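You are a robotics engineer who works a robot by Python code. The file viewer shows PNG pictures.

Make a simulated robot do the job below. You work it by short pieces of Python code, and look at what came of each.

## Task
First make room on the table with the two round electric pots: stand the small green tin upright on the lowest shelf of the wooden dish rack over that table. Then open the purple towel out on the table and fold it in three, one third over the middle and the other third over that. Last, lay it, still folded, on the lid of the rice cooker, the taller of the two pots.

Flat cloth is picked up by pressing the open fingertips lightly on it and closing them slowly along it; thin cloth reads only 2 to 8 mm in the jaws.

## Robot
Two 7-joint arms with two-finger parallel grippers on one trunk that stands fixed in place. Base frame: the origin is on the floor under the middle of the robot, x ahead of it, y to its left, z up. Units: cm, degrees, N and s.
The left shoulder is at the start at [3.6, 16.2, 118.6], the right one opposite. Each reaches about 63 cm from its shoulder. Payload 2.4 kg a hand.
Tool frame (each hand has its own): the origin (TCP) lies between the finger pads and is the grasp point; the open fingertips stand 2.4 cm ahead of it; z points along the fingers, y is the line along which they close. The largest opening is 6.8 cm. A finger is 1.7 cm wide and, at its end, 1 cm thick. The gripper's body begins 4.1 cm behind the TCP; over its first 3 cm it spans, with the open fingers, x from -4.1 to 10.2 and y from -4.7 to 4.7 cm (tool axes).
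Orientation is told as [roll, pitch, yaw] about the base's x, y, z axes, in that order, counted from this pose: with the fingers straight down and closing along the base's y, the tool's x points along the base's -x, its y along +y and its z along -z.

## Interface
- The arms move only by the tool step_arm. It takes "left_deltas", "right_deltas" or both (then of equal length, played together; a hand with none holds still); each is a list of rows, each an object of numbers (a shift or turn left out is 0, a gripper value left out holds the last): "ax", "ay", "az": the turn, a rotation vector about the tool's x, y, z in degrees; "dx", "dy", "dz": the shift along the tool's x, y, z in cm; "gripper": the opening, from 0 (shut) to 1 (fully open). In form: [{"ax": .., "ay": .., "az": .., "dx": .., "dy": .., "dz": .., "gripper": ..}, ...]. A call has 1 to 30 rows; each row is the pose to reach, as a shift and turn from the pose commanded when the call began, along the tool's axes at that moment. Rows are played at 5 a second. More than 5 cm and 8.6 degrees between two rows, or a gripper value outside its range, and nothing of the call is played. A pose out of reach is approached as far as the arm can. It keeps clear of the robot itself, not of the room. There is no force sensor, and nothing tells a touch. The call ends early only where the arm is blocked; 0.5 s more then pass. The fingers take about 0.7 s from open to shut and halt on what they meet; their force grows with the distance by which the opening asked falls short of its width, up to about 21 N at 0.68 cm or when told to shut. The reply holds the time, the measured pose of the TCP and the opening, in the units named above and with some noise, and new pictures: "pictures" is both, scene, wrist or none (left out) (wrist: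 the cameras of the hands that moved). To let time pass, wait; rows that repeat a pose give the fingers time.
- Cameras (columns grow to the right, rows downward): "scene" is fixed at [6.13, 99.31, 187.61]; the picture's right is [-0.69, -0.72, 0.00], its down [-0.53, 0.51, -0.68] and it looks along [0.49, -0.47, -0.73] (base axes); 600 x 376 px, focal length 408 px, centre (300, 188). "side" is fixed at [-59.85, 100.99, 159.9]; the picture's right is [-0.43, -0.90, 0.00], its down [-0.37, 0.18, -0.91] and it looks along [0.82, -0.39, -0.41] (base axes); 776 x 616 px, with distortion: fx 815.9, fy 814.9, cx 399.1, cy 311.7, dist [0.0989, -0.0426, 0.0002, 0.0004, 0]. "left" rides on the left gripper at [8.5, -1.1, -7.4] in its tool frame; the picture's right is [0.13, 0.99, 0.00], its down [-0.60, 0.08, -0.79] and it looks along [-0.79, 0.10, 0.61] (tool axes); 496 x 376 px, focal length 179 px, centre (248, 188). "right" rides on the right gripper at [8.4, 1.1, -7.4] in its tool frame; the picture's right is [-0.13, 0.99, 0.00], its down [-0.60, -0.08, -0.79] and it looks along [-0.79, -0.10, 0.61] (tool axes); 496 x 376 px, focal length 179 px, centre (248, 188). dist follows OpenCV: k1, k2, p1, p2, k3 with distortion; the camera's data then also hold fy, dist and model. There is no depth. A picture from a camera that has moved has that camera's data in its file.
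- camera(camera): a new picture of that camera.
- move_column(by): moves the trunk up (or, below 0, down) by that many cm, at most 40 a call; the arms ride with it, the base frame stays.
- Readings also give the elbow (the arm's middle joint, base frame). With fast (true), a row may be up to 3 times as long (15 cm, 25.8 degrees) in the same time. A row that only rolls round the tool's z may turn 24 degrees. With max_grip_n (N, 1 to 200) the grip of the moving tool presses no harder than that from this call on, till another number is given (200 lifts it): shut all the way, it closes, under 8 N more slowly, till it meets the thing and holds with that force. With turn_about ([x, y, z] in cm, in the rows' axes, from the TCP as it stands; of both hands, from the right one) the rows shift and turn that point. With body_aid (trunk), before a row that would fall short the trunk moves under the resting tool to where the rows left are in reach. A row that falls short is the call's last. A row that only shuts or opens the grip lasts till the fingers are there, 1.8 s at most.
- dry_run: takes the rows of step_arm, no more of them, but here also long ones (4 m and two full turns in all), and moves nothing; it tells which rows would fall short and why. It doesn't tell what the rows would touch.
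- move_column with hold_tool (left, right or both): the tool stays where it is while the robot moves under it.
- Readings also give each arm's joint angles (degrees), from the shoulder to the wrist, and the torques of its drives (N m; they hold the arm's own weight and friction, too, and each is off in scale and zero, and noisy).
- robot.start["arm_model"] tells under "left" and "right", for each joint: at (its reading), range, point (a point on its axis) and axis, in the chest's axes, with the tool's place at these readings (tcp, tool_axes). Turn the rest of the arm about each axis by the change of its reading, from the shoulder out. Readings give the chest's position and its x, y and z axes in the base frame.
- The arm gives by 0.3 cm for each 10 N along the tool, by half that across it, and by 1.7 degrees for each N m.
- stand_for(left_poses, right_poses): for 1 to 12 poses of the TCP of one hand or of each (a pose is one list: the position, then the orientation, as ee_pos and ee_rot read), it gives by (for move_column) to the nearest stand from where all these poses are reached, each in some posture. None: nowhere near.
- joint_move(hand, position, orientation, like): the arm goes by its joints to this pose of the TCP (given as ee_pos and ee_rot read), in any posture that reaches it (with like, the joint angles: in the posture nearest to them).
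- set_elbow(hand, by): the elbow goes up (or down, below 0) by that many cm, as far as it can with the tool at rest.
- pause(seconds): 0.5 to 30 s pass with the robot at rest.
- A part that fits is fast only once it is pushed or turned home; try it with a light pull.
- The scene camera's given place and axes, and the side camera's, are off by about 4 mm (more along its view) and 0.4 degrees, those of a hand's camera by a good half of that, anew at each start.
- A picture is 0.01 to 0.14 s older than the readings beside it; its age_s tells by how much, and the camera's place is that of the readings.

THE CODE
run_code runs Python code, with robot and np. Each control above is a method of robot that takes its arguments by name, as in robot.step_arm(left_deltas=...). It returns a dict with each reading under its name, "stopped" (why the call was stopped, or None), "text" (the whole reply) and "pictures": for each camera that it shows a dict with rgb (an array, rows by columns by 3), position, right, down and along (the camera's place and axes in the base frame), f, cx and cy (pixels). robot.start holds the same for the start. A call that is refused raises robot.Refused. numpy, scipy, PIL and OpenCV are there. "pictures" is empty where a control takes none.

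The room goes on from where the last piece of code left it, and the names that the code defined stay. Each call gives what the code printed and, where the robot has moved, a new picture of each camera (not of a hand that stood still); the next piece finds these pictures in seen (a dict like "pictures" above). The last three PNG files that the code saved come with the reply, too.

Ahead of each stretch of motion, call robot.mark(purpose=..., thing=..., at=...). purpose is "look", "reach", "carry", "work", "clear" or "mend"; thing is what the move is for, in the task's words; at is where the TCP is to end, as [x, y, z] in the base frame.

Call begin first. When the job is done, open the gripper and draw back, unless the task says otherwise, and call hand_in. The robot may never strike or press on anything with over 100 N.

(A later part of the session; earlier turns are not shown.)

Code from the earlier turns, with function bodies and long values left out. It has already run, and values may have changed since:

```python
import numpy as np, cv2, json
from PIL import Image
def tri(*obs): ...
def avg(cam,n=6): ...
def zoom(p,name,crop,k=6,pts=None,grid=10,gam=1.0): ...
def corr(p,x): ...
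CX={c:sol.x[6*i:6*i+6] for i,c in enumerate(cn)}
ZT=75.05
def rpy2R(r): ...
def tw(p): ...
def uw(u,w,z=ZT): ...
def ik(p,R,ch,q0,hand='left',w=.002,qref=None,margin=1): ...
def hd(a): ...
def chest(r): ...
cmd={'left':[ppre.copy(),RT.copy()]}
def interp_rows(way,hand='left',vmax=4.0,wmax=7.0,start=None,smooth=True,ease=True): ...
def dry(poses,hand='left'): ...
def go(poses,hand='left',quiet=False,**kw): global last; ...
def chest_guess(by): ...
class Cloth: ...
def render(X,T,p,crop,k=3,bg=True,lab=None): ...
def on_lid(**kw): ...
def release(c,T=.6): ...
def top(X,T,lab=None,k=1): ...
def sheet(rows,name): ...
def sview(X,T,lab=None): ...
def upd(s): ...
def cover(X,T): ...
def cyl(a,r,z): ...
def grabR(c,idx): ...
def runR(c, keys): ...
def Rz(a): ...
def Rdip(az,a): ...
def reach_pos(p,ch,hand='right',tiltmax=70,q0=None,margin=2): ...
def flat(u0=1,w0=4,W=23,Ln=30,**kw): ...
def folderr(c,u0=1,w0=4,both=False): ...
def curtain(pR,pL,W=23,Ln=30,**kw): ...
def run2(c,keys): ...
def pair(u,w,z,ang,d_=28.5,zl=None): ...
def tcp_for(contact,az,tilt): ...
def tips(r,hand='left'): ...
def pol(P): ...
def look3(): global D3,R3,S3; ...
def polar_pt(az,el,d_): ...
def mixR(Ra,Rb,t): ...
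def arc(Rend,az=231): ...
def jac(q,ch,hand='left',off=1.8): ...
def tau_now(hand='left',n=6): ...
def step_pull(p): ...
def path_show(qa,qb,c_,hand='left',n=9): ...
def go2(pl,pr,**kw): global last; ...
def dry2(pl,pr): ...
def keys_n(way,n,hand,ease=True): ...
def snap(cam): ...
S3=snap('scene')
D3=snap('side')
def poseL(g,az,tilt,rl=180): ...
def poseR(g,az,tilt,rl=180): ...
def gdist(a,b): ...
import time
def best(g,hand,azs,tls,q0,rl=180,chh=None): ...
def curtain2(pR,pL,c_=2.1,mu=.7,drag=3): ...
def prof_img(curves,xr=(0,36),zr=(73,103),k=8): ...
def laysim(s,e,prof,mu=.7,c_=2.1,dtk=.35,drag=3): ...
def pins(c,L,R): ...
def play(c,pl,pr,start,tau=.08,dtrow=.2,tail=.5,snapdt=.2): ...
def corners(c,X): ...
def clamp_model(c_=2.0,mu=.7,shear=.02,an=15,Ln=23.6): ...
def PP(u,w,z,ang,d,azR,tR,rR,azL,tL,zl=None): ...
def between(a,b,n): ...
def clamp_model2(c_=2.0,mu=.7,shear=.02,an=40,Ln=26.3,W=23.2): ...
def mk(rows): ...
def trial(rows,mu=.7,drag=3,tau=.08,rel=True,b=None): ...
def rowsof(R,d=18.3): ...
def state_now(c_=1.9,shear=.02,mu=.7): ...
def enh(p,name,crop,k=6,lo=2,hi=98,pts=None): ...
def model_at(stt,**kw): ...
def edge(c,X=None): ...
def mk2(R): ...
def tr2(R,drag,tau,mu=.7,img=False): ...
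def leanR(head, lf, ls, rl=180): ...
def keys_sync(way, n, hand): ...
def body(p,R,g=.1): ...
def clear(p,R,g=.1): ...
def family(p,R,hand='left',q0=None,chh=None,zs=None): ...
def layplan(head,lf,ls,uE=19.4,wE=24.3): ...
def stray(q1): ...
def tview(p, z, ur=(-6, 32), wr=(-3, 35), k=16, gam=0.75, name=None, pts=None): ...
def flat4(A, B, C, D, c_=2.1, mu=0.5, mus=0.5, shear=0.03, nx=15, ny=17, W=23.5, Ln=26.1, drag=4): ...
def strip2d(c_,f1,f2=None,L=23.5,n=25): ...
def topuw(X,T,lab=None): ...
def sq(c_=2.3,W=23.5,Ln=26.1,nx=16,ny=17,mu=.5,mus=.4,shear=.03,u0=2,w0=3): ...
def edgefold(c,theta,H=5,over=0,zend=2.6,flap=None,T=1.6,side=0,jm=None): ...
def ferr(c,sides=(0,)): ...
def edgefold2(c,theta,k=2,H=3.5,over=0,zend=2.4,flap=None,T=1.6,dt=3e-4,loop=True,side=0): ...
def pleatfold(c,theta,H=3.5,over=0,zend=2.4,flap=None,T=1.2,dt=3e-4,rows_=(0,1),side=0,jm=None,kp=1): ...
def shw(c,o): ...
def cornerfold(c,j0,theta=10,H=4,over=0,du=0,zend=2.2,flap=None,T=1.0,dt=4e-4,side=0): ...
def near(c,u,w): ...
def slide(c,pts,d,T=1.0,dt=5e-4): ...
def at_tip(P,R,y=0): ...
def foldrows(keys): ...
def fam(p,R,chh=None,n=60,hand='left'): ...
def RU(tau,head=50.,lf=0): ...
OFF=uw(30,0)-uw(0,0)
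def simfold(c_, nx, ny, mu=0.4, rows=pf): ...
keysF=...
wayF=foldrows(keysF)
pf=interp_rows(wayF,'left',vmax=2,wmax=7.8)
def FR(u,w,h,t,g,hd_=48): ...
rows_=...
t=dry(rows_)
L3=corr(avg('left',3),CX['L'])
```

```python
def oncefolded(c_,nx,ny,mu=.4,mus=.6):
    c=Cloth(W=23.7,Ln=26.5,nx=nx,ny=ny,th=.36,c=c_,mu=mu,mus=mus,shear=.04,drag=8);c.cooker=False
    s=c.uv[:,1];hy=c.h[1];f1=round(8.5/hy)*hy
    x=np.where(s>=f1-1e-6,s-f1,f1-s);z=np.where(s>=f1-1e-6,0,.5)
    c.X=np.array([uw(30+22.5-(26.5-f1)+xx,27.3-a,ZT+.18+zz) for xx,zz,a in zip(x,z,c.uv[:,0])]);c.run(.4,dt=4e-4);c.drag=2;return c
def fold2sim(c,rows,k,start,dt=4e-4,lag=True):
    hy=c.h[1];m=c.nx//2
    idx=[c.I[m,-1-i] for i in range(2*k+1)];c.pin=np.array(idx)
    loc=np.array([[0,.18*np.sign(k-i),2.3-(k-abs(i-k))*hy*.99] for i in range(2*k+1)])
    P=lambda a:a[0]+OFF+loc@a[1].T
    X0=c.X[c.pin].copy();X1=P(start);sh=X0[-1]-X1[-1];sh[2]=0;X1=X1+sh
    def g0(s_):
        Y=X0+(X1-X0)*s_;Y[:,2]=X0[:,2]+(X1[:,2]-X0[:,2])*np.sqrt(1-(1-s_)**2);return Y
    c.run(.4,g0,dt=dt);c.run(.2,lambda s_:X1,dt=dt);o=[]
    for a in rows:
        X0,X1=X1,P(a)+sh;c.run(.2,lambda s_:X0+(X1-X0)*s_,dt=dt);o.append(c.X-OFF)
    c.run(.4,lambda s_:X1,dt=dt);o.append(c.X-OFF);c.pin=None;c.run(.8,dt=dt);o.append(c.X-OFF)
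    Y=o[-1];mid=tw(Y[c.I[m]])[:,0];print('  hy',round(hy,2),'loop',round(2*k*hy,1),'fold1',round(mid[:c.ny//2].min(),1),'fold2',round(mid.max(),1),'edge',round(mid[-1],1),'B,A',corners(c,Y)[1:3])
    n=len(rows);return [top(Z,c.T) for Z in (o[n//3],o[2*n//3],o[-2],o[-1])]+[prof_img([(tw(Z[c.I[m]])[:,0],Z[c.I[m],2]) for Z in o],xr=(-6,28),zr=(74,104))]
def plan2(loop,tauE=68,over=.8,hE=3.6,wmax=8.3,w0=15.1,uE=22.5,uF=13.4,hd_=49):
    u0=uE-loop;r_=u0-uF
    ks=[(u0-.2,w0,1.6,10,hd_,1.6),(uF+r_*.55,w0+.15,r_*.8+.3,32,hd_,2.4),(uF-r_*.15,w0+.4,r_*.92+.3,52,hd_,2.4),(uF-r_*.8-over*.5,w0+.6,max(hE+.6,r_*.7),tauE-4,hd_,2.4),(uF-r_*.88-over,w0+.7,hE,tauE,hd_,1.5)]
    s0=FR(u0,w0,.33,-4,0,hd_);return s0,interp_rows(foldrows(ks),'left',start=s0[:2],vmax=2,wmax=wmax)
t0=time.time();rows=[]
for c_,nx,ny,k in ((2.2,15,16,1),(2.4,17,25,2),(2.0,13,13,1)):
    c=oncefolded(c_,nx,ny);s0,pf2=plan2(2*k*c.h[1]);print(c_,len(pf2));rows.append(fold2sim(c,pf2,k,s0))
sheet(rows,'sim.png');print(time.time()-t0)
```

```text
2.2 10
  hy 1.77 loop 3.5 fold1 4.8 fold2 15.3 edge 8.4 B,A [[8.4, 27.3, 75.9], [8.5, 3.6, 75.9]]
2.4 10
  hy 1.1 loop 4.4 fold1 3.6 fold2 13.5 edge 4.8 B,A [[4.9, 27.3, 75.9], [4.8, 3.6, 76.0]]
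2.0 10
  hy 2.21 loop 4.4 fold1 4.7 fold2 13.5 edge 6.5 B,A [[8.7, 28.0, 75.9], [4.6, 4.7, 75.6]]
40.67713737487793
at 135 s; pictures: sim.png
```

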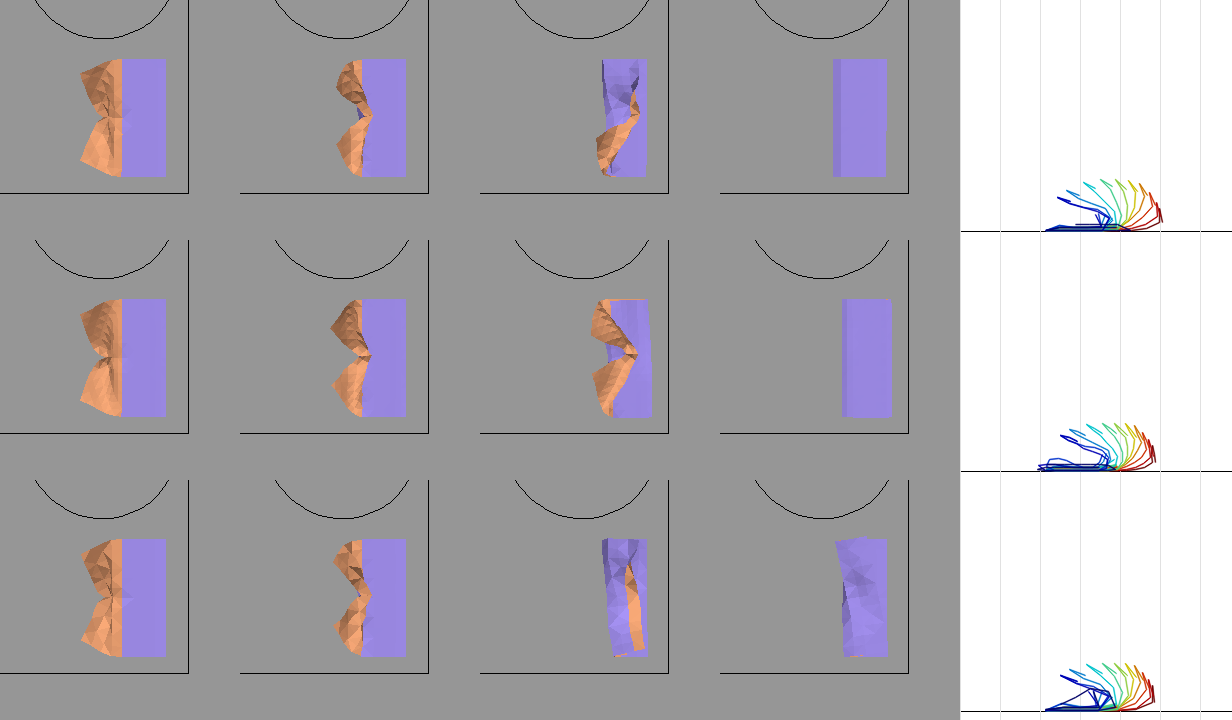

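```python
def FR2(u,w,h,t,g,hd_=49,lf=0): R=RU(t,hd_,lf);return (at_tip(uw(u,w,ZT+h),R),R,g)
def reach(a,by,qs=([20,60,-10,60,65,-95,-50],[-25,40,-10,135,-20,-85,0],[-40,60,10,135,-20,-85,0])):
    chh=chest_guess(by);b=None
    for q in qs:
        q,e,ea=ik(a[0],a[1],chh,np.array(q,float),'left')
        if b is None or e+ea/4<b[1]: b=(q,e+ea/4)
    return b
for by in (-16,-18,-20,-22,-24,-27):
    s=[]
    for a in (FR2(21.3,15.1,.2,-5,0),FR2(21.0,15.1,.2,-2,0),FR2(21.0,15.1,.2,-2,0,lf=12),FR2(7,15.8,3.5,68,0),FR2(7,15.8,3.2,55,0),FR2(7,15.8,3.5,62,0,lf=15),FR2(7,15.8,3.5,62,0,lf=25)):
        q,e=reach(a,by);s.append('%4.1f(q4 %3d)'%(e,q[3]))
    print(by,np.round(chest_guess(by)[0],1),' '.join(s))
for a in (FR2(21.3,15.1,.2,-5,.5),FR2(21.0,15.1,.2,-2,.5)): print(dry(interp_rows([a],'left')))
```

```text
-16 [  4.3   0.2 102.6]  0.6(q4  13)  0.0(q4  31)  0.0(q4  32)  0.0(q4 138)  0.0(q4 142)  0.0(q4 140)  0.0(q4 135)
-18 [  4.6   0.2 100.6]  0.1(q4  14)  0.0(q4  38)  0.0(q4  39)  0.2(q4 142)  1.3(q4 142)  0.6(q4 142)  0.0(q4 139)
-20 [ 4.9  0.2 98.6]  0.0(q4  26)  0.0(q4  43)  0.0(q4  43)  2.2(q4 142)  3.0(q4 142)  2.3(q4 142)  0.3(q4 142)
-22 [ 5.3  0.2 96.6]  0.0(q4  33)  0.0(q4  46)  0.0(q4  47)  4.2(q4 142)  4.6(q4 142)  4.0(q4 142)  1.7(q4 142)
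-24 [ 5.7  0.2 94.6]  0.0(q4  37)  0.0(q4  49)  0.0(q4  50)  6.1(q4 142)  6.0(q4 142)  5.4(q4 142)  2.8(q4 142)
-27 [ 6.3  0.2 91.6]  0.0(q4  41)  0.0(q4  52)  0.0(q4  52)  8.8(q4 142)  6.9(q4 142)  6.8(q4 142)  4.1(q4 142)
left hand would fall short: row 3 (row 3: the arm is stretched; short by 3.6 cm and 1.0 degrees; the last pose is in reach with the trunk moved by -10.0 cm; with body_aid the robot looks for a place from which the rows are in reach)
left hand would fall short: row 3 (row 3: the arm is stretched; short by 2.6 cm and 0.0 degrees; the last pose is in reach with the trunk moved by -10.0 cm; with body_aid the robot looks for a place from which the rows are in reach)
at 135 s; pictures: scene, side
```

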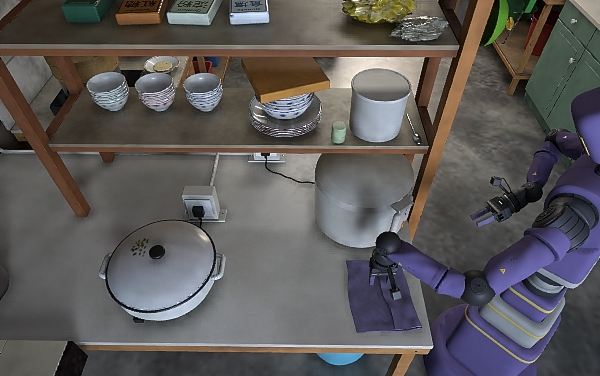

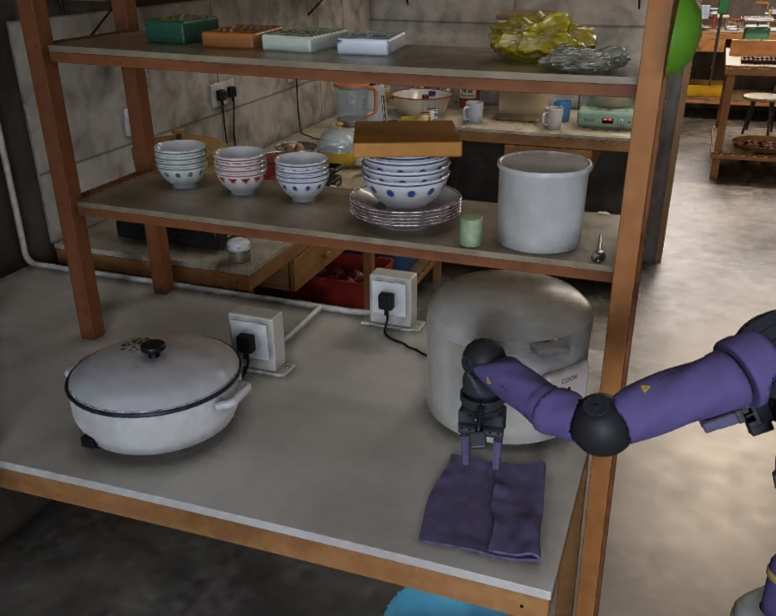

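```python
robot.mark(purpose='reach',thing='purple towel: middle of its far edge, for the second fold',at=list(np.round(FR2(21.1,15.1,.2,-4,0)[0],1)))
r=robot.move_column(by=-8.5,hold_tool='left');last=r;ch=chest(r)
print(r['clock'],r['stopped'],r['chest position'],r['left_ee_pos'],r['left_joint angles'],r['left_elbow'],r['right_ee_pos'],r['right_ee_rot'],r['right_joint angles']);print(cmd['left'][0])
cmd['right']=[np.array(r['right_ee_pos']),rpy2R(r['right_ee_rot'])]
print(r['text'][-250:])
```

```text
136.6 None [4.38, 0.24, 102.09] [32.9, 42.49, 85.46] [37.0, 73.6, -10.2, 84.3, 73.9, -107.1, -44.5] [11.82, 38.93, 96.9] [23.91, 3.06, 77.5] [-35.3, 57.6, -157.7] [51.9, 47.9, -101.3, 139.4, -18.8, -40.0, -98.1]
[32.92 42.42 85.45]
es: [3.47, 0.62, 1.54, 2.08, -0.57, 0.49, 0.0]
right_elbow: [17.78, -32.3, 88.52]
trunk travel left (down, up): [-23.5, 61.4]
chest position: [4.38, 0.24, 102.09]
chest axes: [[0.9868, -0.0003, -0.1617], [0.0, 1.0, -0.0016], [0.1617, 0.0016, 0.9868]]
at 137 s; pictures: scene, right, side
```

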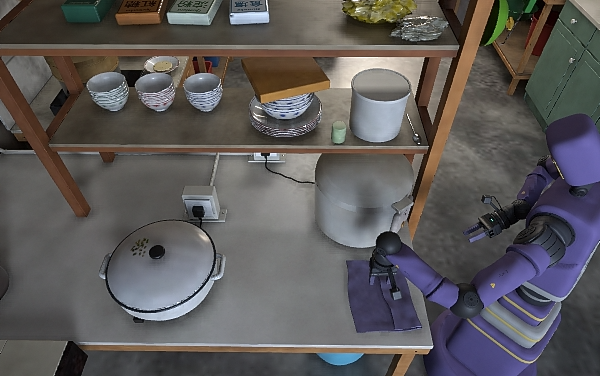

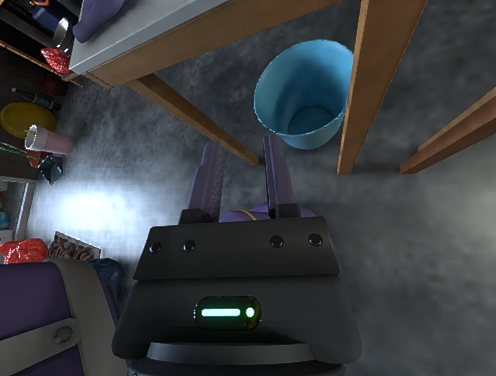

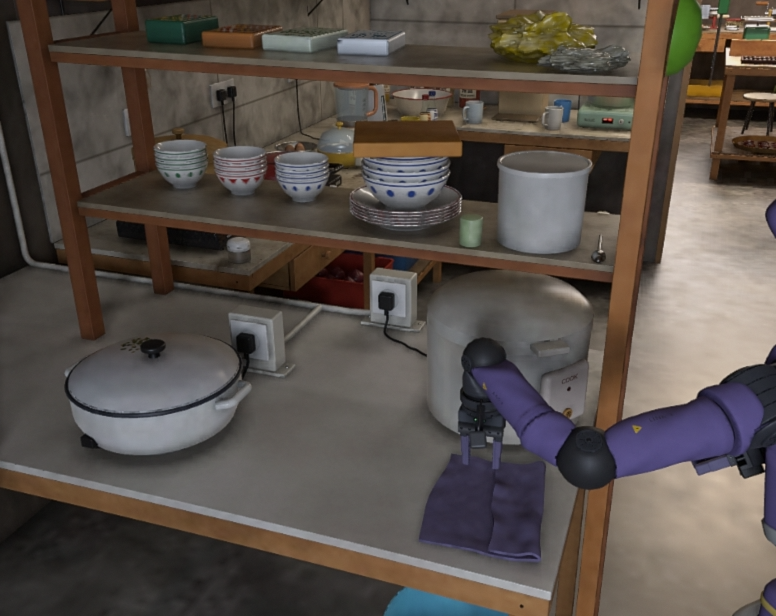

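```python
LF=14;HD=50
def pinch_pose(u,w,low,t,g,lf=LF,hd_=HD):
    a=FR2(u,w,0,t,g,hd_,lf);f=body(a[0],a[1],g)[0];return (a[0]+[0,0,ZT+low-f[:,2].min()],a[1],g)
pp=pinch_pose(21.1,15.3,-.14,-3.5,.53);f=body(*pp)[0];print(np.round(np.c_[tw(f),f[:,2]-ZT],2).tolist(),clear(*pp))
wayA=[(pp[0]+[-1,-1,4.2],mixR(cmd['left'][1],pp[1],.8),.53,2.4),(pp[0]+[0,0,1.3],pp[1],.53,1.8),(pp[0],pp[1],.53,.6)]
pa=interp_rows(wayA,'left',vmax=2.4,wmax=6)
def plan2b(u0,uF,tauE=66,over=1.8,hE=3.5,w0=15.3,start=None):
    r_=u0-uF
    ks=[(u0-.2,w0,1.7,10,1.6),(uF+r_*.55,w0+.25,r_*.8+.3,32,2.4),(uF-r_*.15,w0+.7,r_*.92+.3,50,2.4),(uF-r_*.8-over*.5,w0+1.1,max(hE+.6,r_*.7),tauE-4,2.4),(uF-r_*.88-over,w0+1.3,hE,tauE,1.5)]
    return interp_rows([FR2(u,w,h,t,0,HD,LF)+(v,) for u,w,h,t,v in ks],'left',start=start,vmax=2,wmax=8.3)
pf2=plan2b(21.1,14.9,start=pp[:2]);print(len(pa),len(pf2),dry(pa+pf2));print(clear(*pf2[-1][:2]),np.round(tw(pf2[-1][0]+2.4*pf2[-1][1][:,2]),1))
```

```text
[[19.39, 16.28, 0.55], [18.4, 16.36, 0.61], [19.22, 14.64, 0.14], [18.23, 14.72, 0.2], [22.98, 15.96, 0.33], [23.97, 15.88, 0.27], [22.81, 14.32, -0.08], [23.8, 14.24, -0.14]] {'tipz': np.float64(-0.14), 'bodyz': np.float64(5.6), 'cook': np.float64(14.2), 'xmax': np.float64(41.8)}
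7 10 every row is in reach
{'tipz': np.float64(2.19), 'bodyz': np.float64(1.5), 'cook': np.float64(15.4), 'xmax': np.float64(30.1)} [ 7.6 16.6]
at 137 s; pictures: scene, side
```

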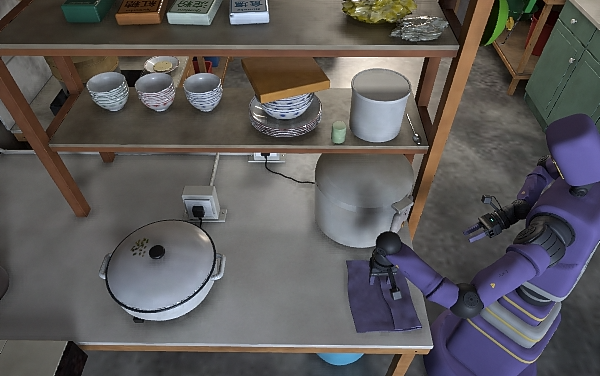

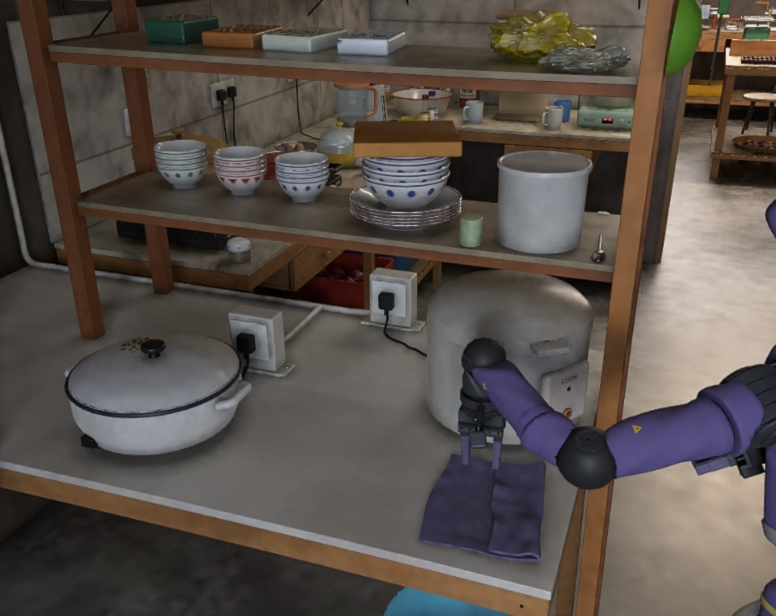

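```python
pp=pinch_pose(21.1,15.7,-.14,-3.5,.53)
wayA=[(pp[0]+[-1,-1,4.2],mixR(cmd['left'][1],pp[1],.8),.53,2.4),(pp[0]+[0,0,1.3],pp[1],.53,1.8),(pp[0],pp[1],.53,.6)]
pa=interp_rows(wayA,'left',vmax=2.4,wmax=6)
r=go(pa,'left');print(np.round(np.c_[tw(tips(r)),tips(r)[:,2]-ZT],2).tolist())
look3(); L3=corr(avg('left',3),CX['L'])
zoom(L3,'l.png',(150,40,370,250),k=5,gam=.7);zoom(D3,'d.png',(390,420,560,570),k=6,gam=.7)
```

```text
t 138.9 pos [37.77, 47.37, 77.67] err [0.   0.12 0.06] 0.2 w 3.55 q [61.9, 55.9, -18.9, 31.5, 61.7, -91.1, -77.0] tau [3.74, 5.44, 1.42, 2.57, 0.09, -0.14, 0.1] elbow [18.65, 35.53, 95.26] chest [4.38, 0.22, 102.1] stopped None
[[19.51, 16.59, 0.61], [18.51, 16.68, 0.67], [19.34, 14.95, 0.19], [18.35, 15.04, 0.25], [23.04, 16.29, 0.4], [24.03, 16.2, 0.34], [22.87, 14.65, -0.02], [23.87, 14.56, -0.07]]
at 139 s; pictures: scene, left, side, l.png, d.png
```

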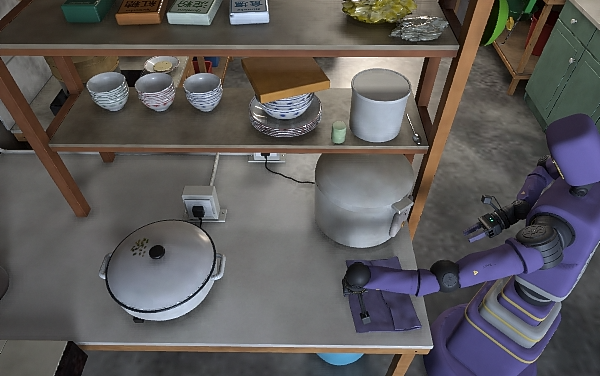

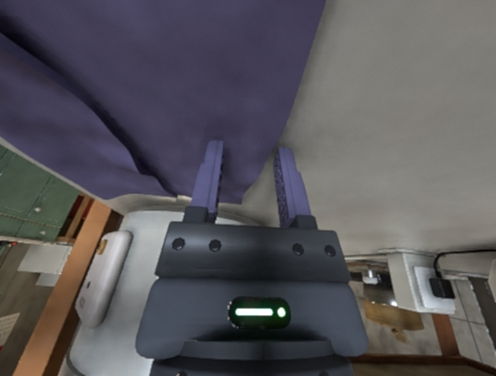

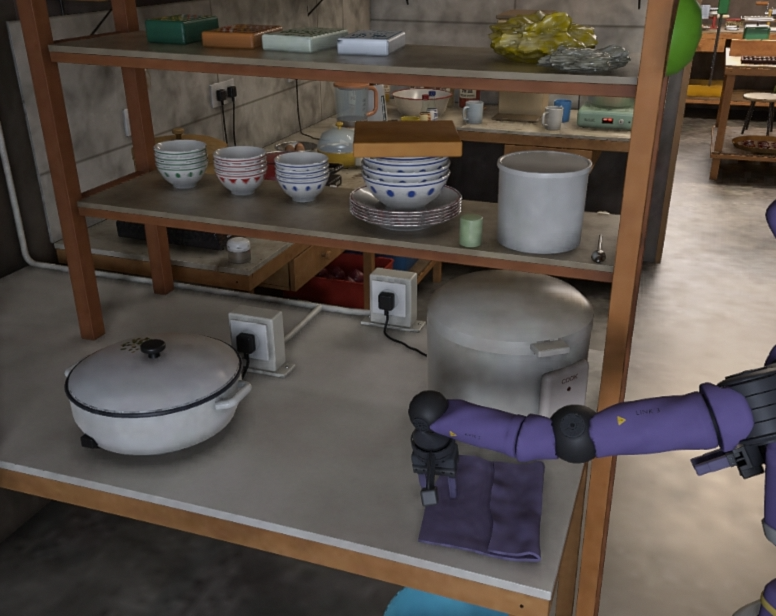

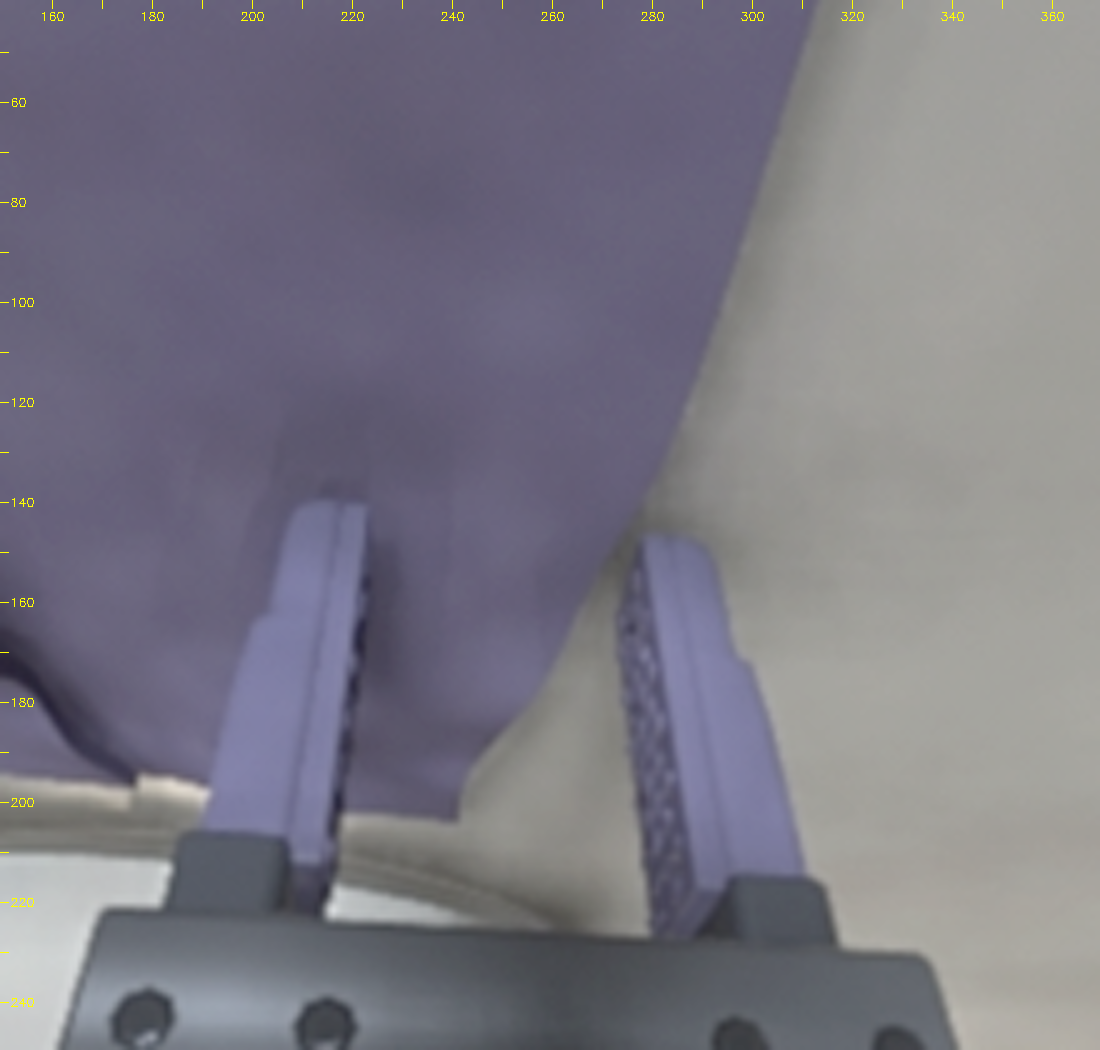

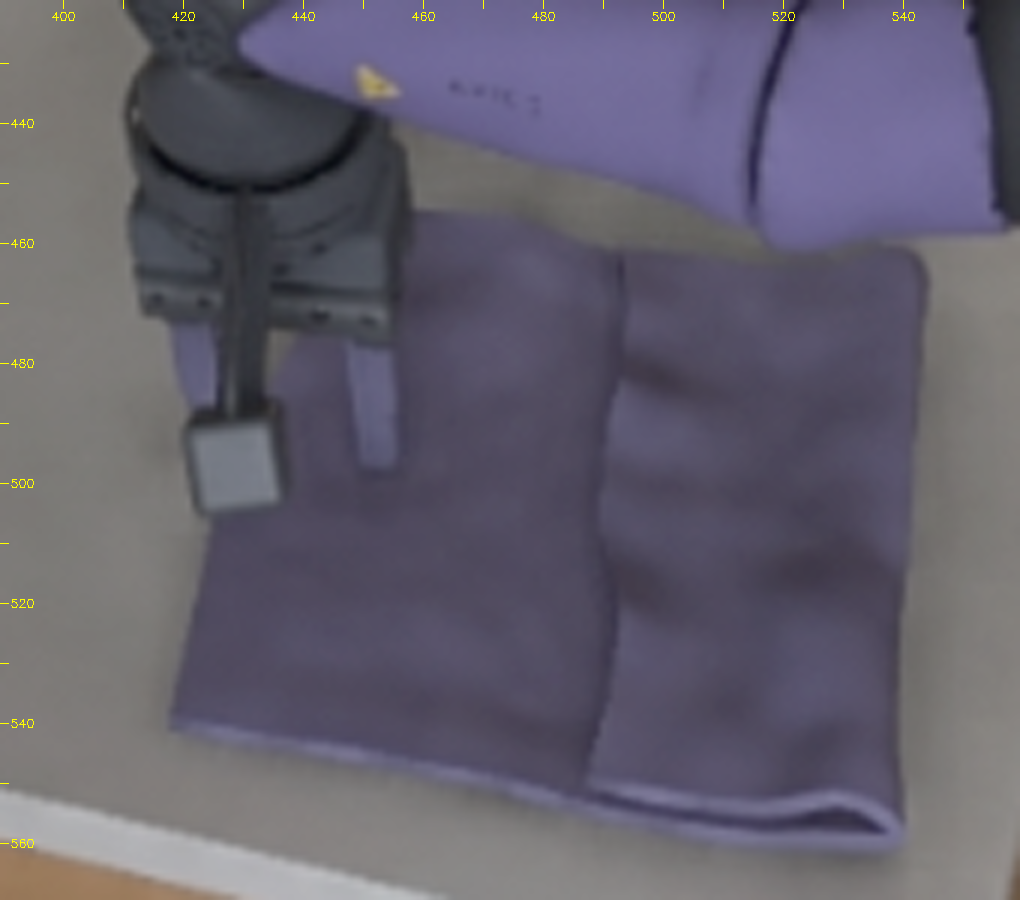

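```python
e=hd(HD);rows_=[]
for f,g in ((0,.53),(.15,.44),(.32,.35),(.5,.26),(.67,.17),(.84,.08),(1,0),(1,0)):
    rows_.append((pp[0]-e*.7*f+[0,0,-.12+.05*f],pp[1],g))
robot.mark(purpose='reach',thing='purple towel: pinch the middle of its far edge',at=list(np.round(rows_[-1][0],1)))
r=go(rows_,'left');print(np.round(np.c_[tw(tips(r)),tips(r)[:,2]-ZT],2).tolist())
look3(); L3=corr(avg('left',3),CX['L'])
zoom(L3,'l.png',(150,40,370,250),k=5,gam=.7);zoom(D3,'d.png',(390,420,560,570),k=6,gam=.7)
Image.fromarray(np.hstack([tview(S3,ZT+.4,k=16),tview(D3,ZT+.4,k=16)])).save('t.png')
```

```text
t 140.7 pos [37.44, 46.91, 77.81] err [0.12 0.2  0.27] 0.3 w 0.46 q [55.6, 57.8, -16.4, 39.2, 64.5, -92.0, -73.3] tau [1.86, 5.59, 0.7, 0.97, -0.21, -0.7, 0.09] elbow [17.14, 35.98, 94.46] chest [4.3, 0.0, 102.23] stopped None
[[20.48, 16.56, 0.66], [19.49, 16.64, 0.72], [20.32, 14.92, 0.24], [19.33, 15.0, 0.3], [20.94, 16.52, 0.63], [21.94, 16.43, 0.57], [20.78, 14.88, 0.22], [21.77, 14.79, 0.16]]
at 141 s; pictures: scene, left, side, l.png, d.png, t.png
```

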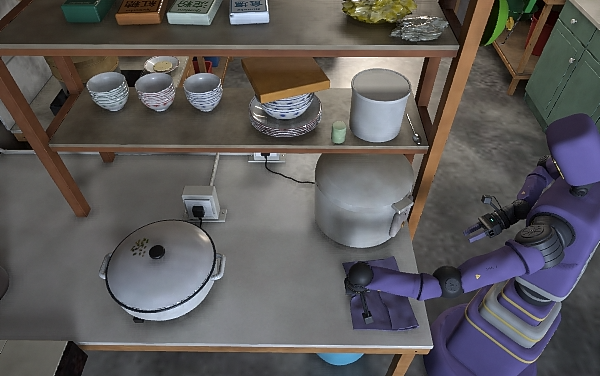

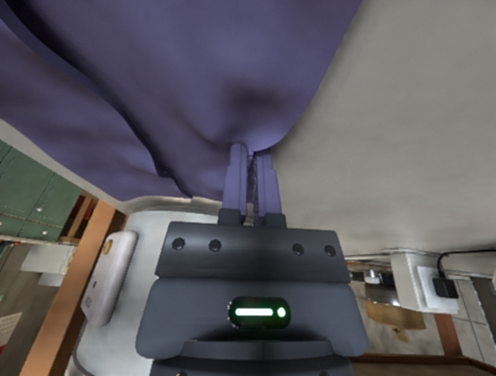

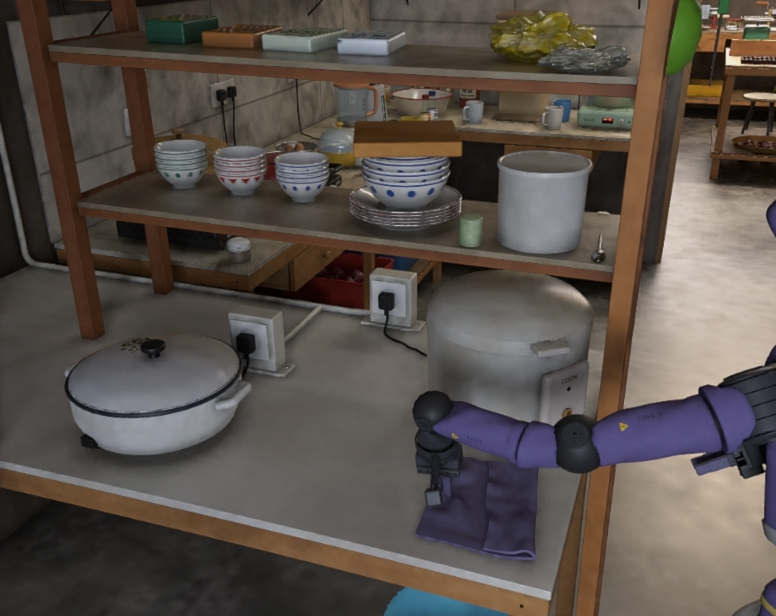

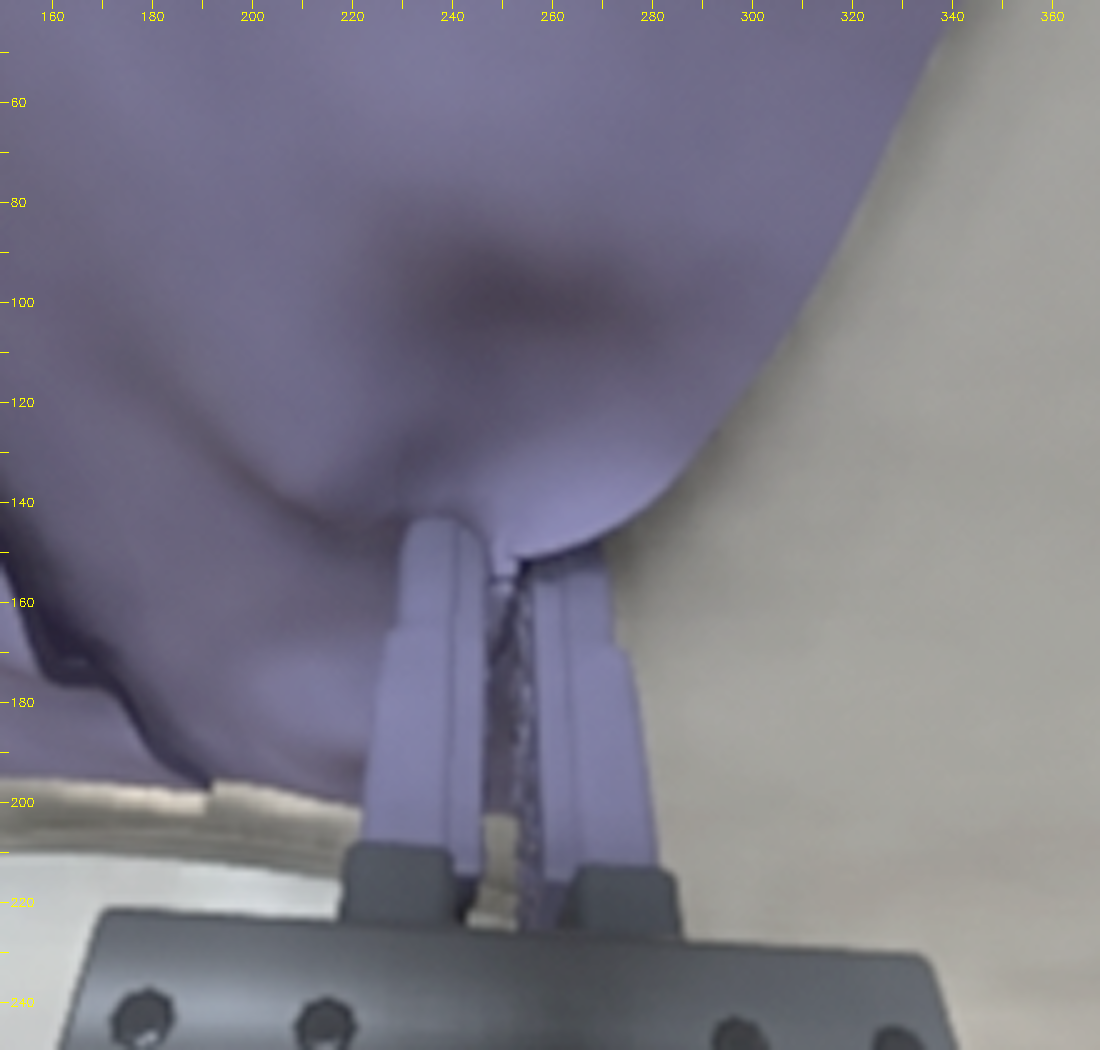

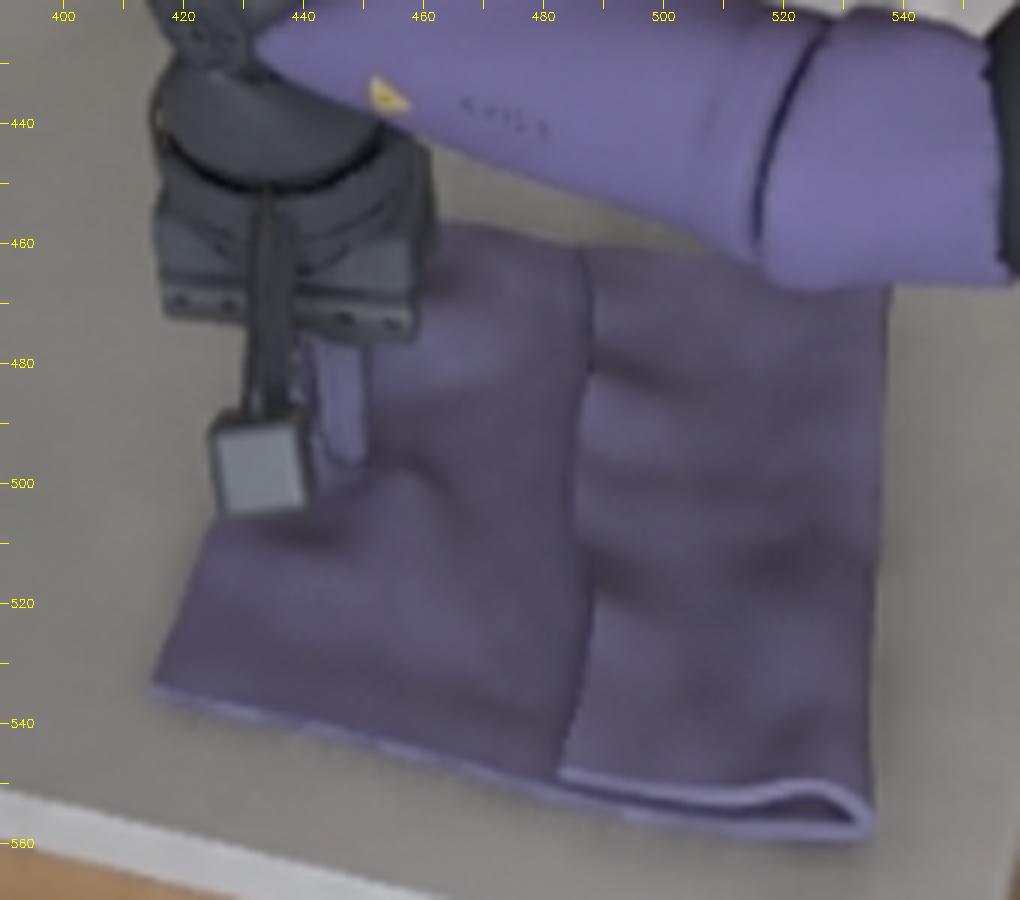

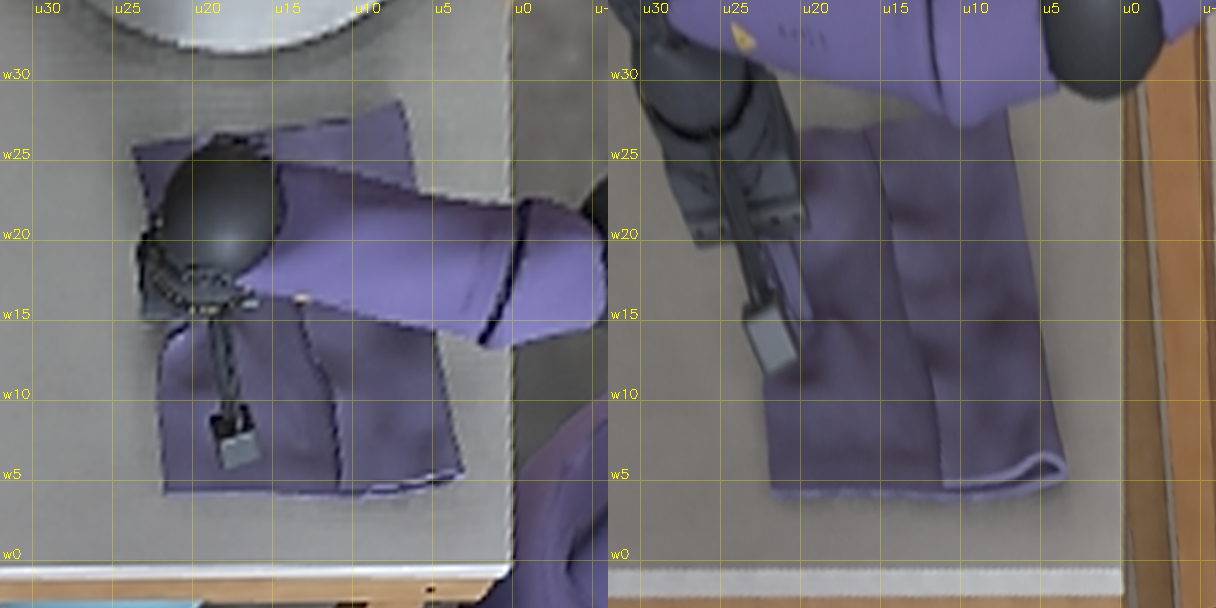

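```python
pf2=plan2b(20.55,14.4,tauE=65,over=1.3,hE=3.9,w0=15.7);t=dry(pf2);print(len(pf2),t,clear(*pf2[-1][:2]),np.round(tw(pf2[-1][0]+2.4*pf2[-1][1][:,2]),1))
assert 'every row' in t
robot.mark(purpose='work',thing='purple towel: fold the far third over the first',at=list(np.round(pf2[-1][0],1)))
r=go(pf2,'left')
look3(); L3=corr(avg('left',3),CX['L'])
zoom(S3,'s.png',(330,230,470,350),k=8,gam=.7);zoom(D3,'d.png',(410,420,620,590),k=5,gam=.7)
```

```text
10 every row is in reach {'tipz': np.float64(2.6), 'bodyz': np.float64(2.1), 'cook': np.float64(15.0), 'xmax': np.float64(30.4)} [ 7.7 17. ]
t 143.7 pos [27.76, 35.23, 79.9] err [ 0.    0.11 -0.03] 0.3 w 0.43 q [-35.1, 26.3, 23.2, 140.7, -14.0, -53.0, -28.5] tau [-0.24, 3.84, 2.75, 4.15, -0.47, 0.51, -0.02] elbow [-6.98, 27.82, 85.13] chest [4.24, 0.08, 102.19] stopped None
at 144 s; pictures: scene, left, side, s.png, d.png
```

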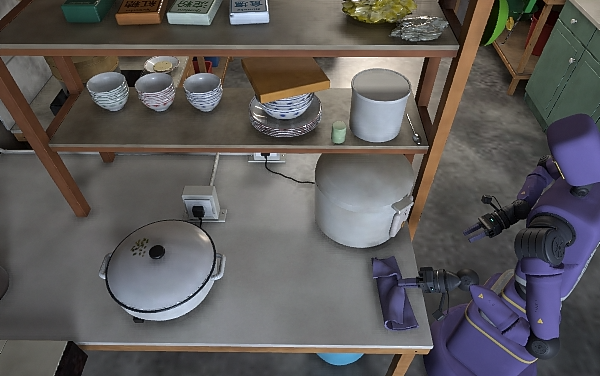

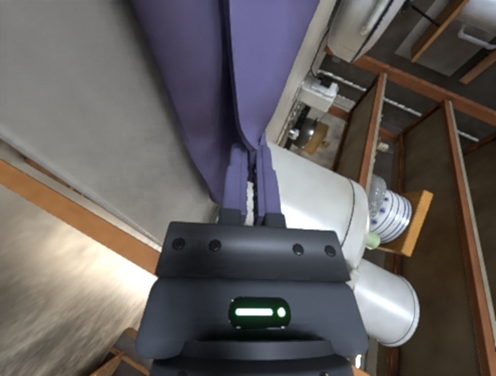

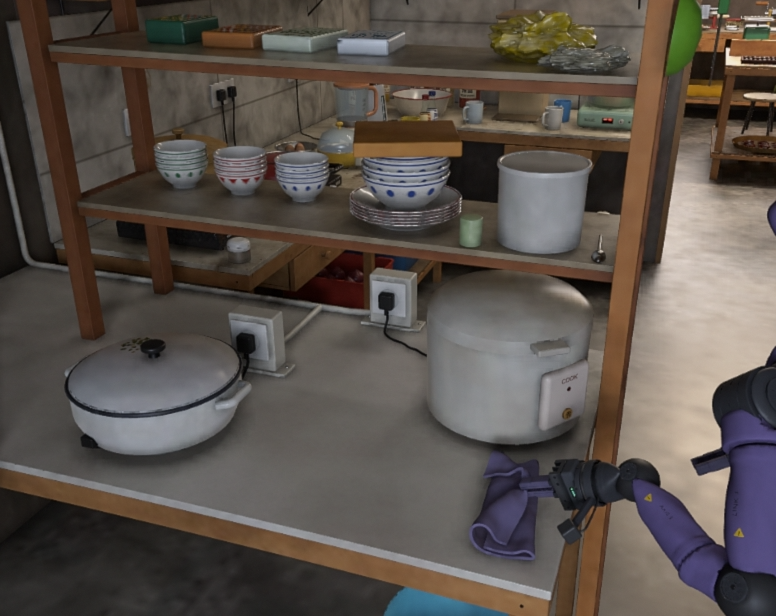

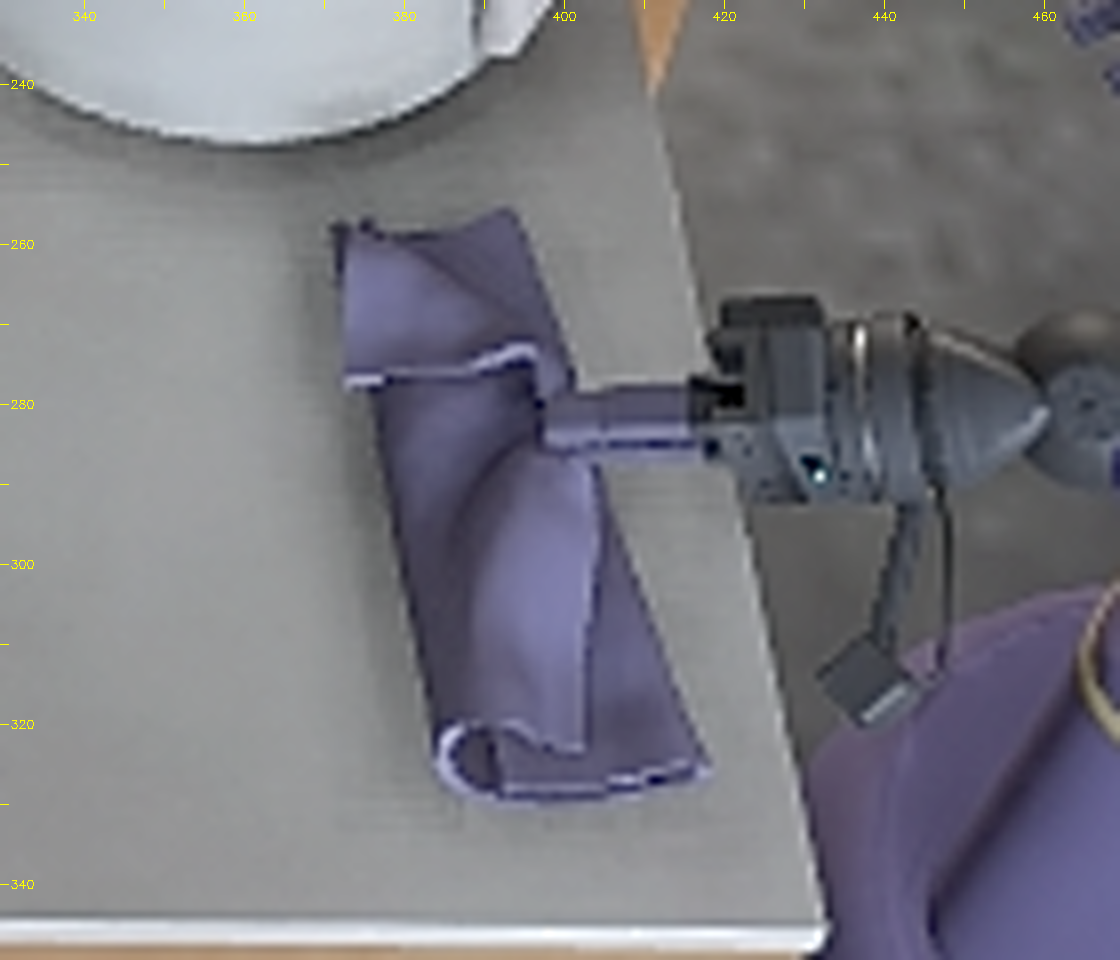

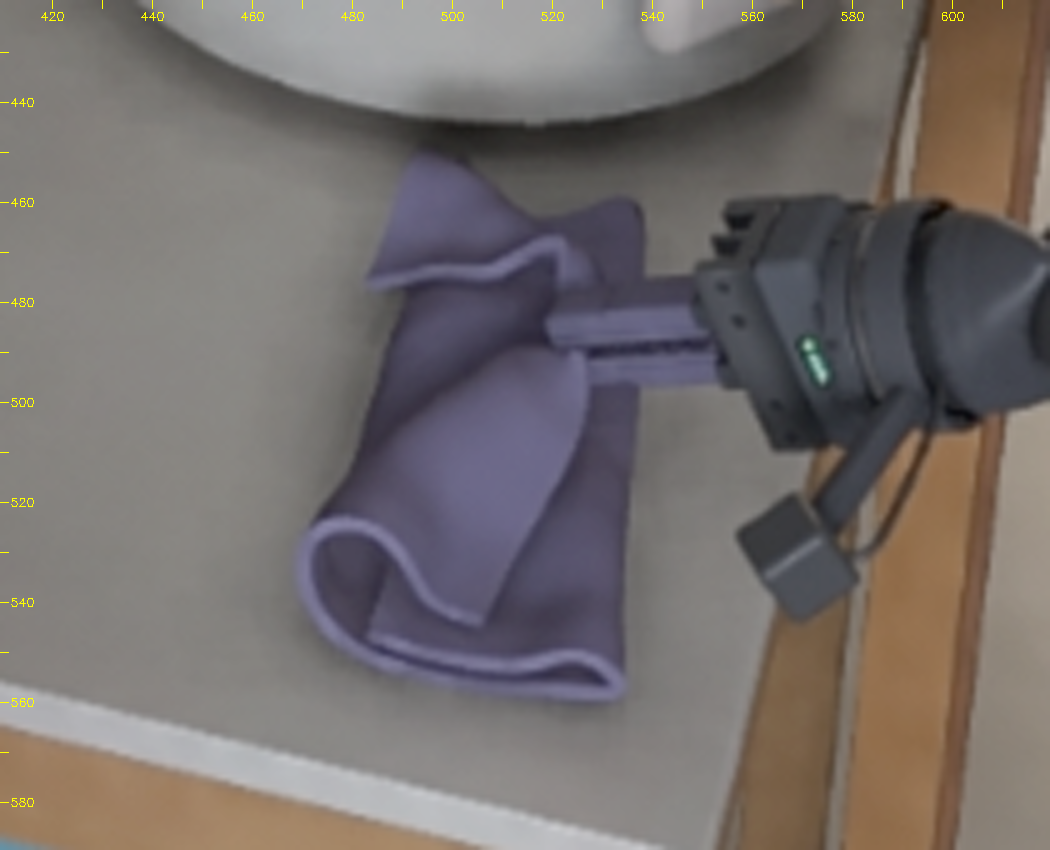

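```python
for n_,P in (('A',tri((S3,402.5,323.5),(D3,506,544))),('B',tri((S3,372.7,277.3),(D3,483,476))),('loop front top',tri((S3,389,320),(D3,479,524))),('edge kink',tri((S3,394.5,273.3),(D3,520,468)))):
    print(n_,np.round(tw(P[0]),1),round(P[0][2]-ZT,1),P[1])
def oncefolded2(c_,nx,ny,mu=.4,mus=.6):
    c=Cloth(W=23.7,Ln=26.5,nx=nx,ny=ny,th=.36,c=c_,mu=mu,mus=mus,shear=.04,drag=8);c.cooker=False
    s=c.uv[:,1];a=c.uv[:,0];f1=9.1-1.3*a/23.7
    x=np.abs(s-f1)+f1;z=np.where(s>=f1,0,.55);v=27.3-a-15.5;th=np.radians(3.7);x=x-26.5
    c.X=np.array([uw(30+23.4+xx*np.cos(th)+vv*np.sin(th),15.1+vv*np.cos(th)-xx*np.sin(th),ZT+.18+zz) for xx,zz,vv in zip(x,z,v)]);c.run(.5,dt=4e-4);c.drag=2;return c
def hold_state(c,k,rows,start,dt=4e-4):
    hy=c.h[1];m=c.nx//2
    c.pin=np.array([c.I[m,-1-i] for i in range(2*k+1)]);c.loc=np.array([[0,.18*np.sign(k-i),2.3-(k-abs(i-k))*hy*.99] for i in range(2*k+1)])
    X0=c.X[c.pin].copy();X1=start[0]+OFF+c.loc@start[1].T;c.sh=X0[-1]-X1[-1];c.sh[2]=0;X1=X1+c.sh
    def g0(s_):
        Y=X0+(X1-X0)*s_;Y[:,2]=X0[:,2]+(X1[:,2]-X0[:,2])*np.sqrt(1-(1-s_)**2);return Y
    c.run(.4,g0,dt=dt);move_rows(c,rows+[rows[-1]]*2);return c
def move_rows(c,rows,dt=4e-4):
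    for a in rows:
        X0=c.X[c.pin].copy();X1=a[0]+OFF+c.loc@a[1].T+c.sh;c.run(.2,lambda s_:X0+(X1-X0)*s_,dt=dt)
def report(c,tag):
    Y=c.X-OFF;U=tw(Y)[:,0];print(tag,'B,A',corners(c,Y)[1:3],'fold2',[round(float(U[c.I[i]].max()),1) for i in (0,c.nx//2,-1)],'zmax',round(Y[:,2].max()-ZT,1));return top(Y,c.T)
t0=time.time();HS=[];ims=[]
s0=FR2(20.55,15.7,.4,-3.5,0,HD,LF)
for c_,nx,ny,k in ((2.5,15,18,1),(2.8,15,18,1),(2.3,17,25,1)):
    c=hold_state(oncefolded2(c_,nx,ny),k,pf2,s0);HS.append(c);ims.append([report(c,'held'),cv2.resize(render(c.X-OFF,c.T,D3,(410,420,620,590),2),(296,240))])
sheet(ims,'sim.png');print(time.time()-t0)
```

```text
A [7.9 5.6] 1.6 [0.04, 0.04]
B [15.  19.7] 2.5 [0.01, 0.01]
loop front top [12.1  5.3] 4.3 [0.07, 0.07]
edge kink [ 8.9 19.2] 5.9 [0.08, 0.08]
held B,A [[5.0, 27.3, 75.8], [14.9, 11.8, 75.4]] fold2 [14.4, 13.2, 14.9] zmax 5.8
held B,A [[4.9, 27.3, 75.8], [15.7, 11.7, 77.6]] fold2 [14.2, 13.3, 15.7] zmax 6.3
held B,A [[6.7, 27.7, 76.9], [16.2, 11.4, 75.2]] fold2 [15.3, 14.2, 16.2] zmax 5.4
36.71670055389404
at 144 s; pictures: sim.png
```

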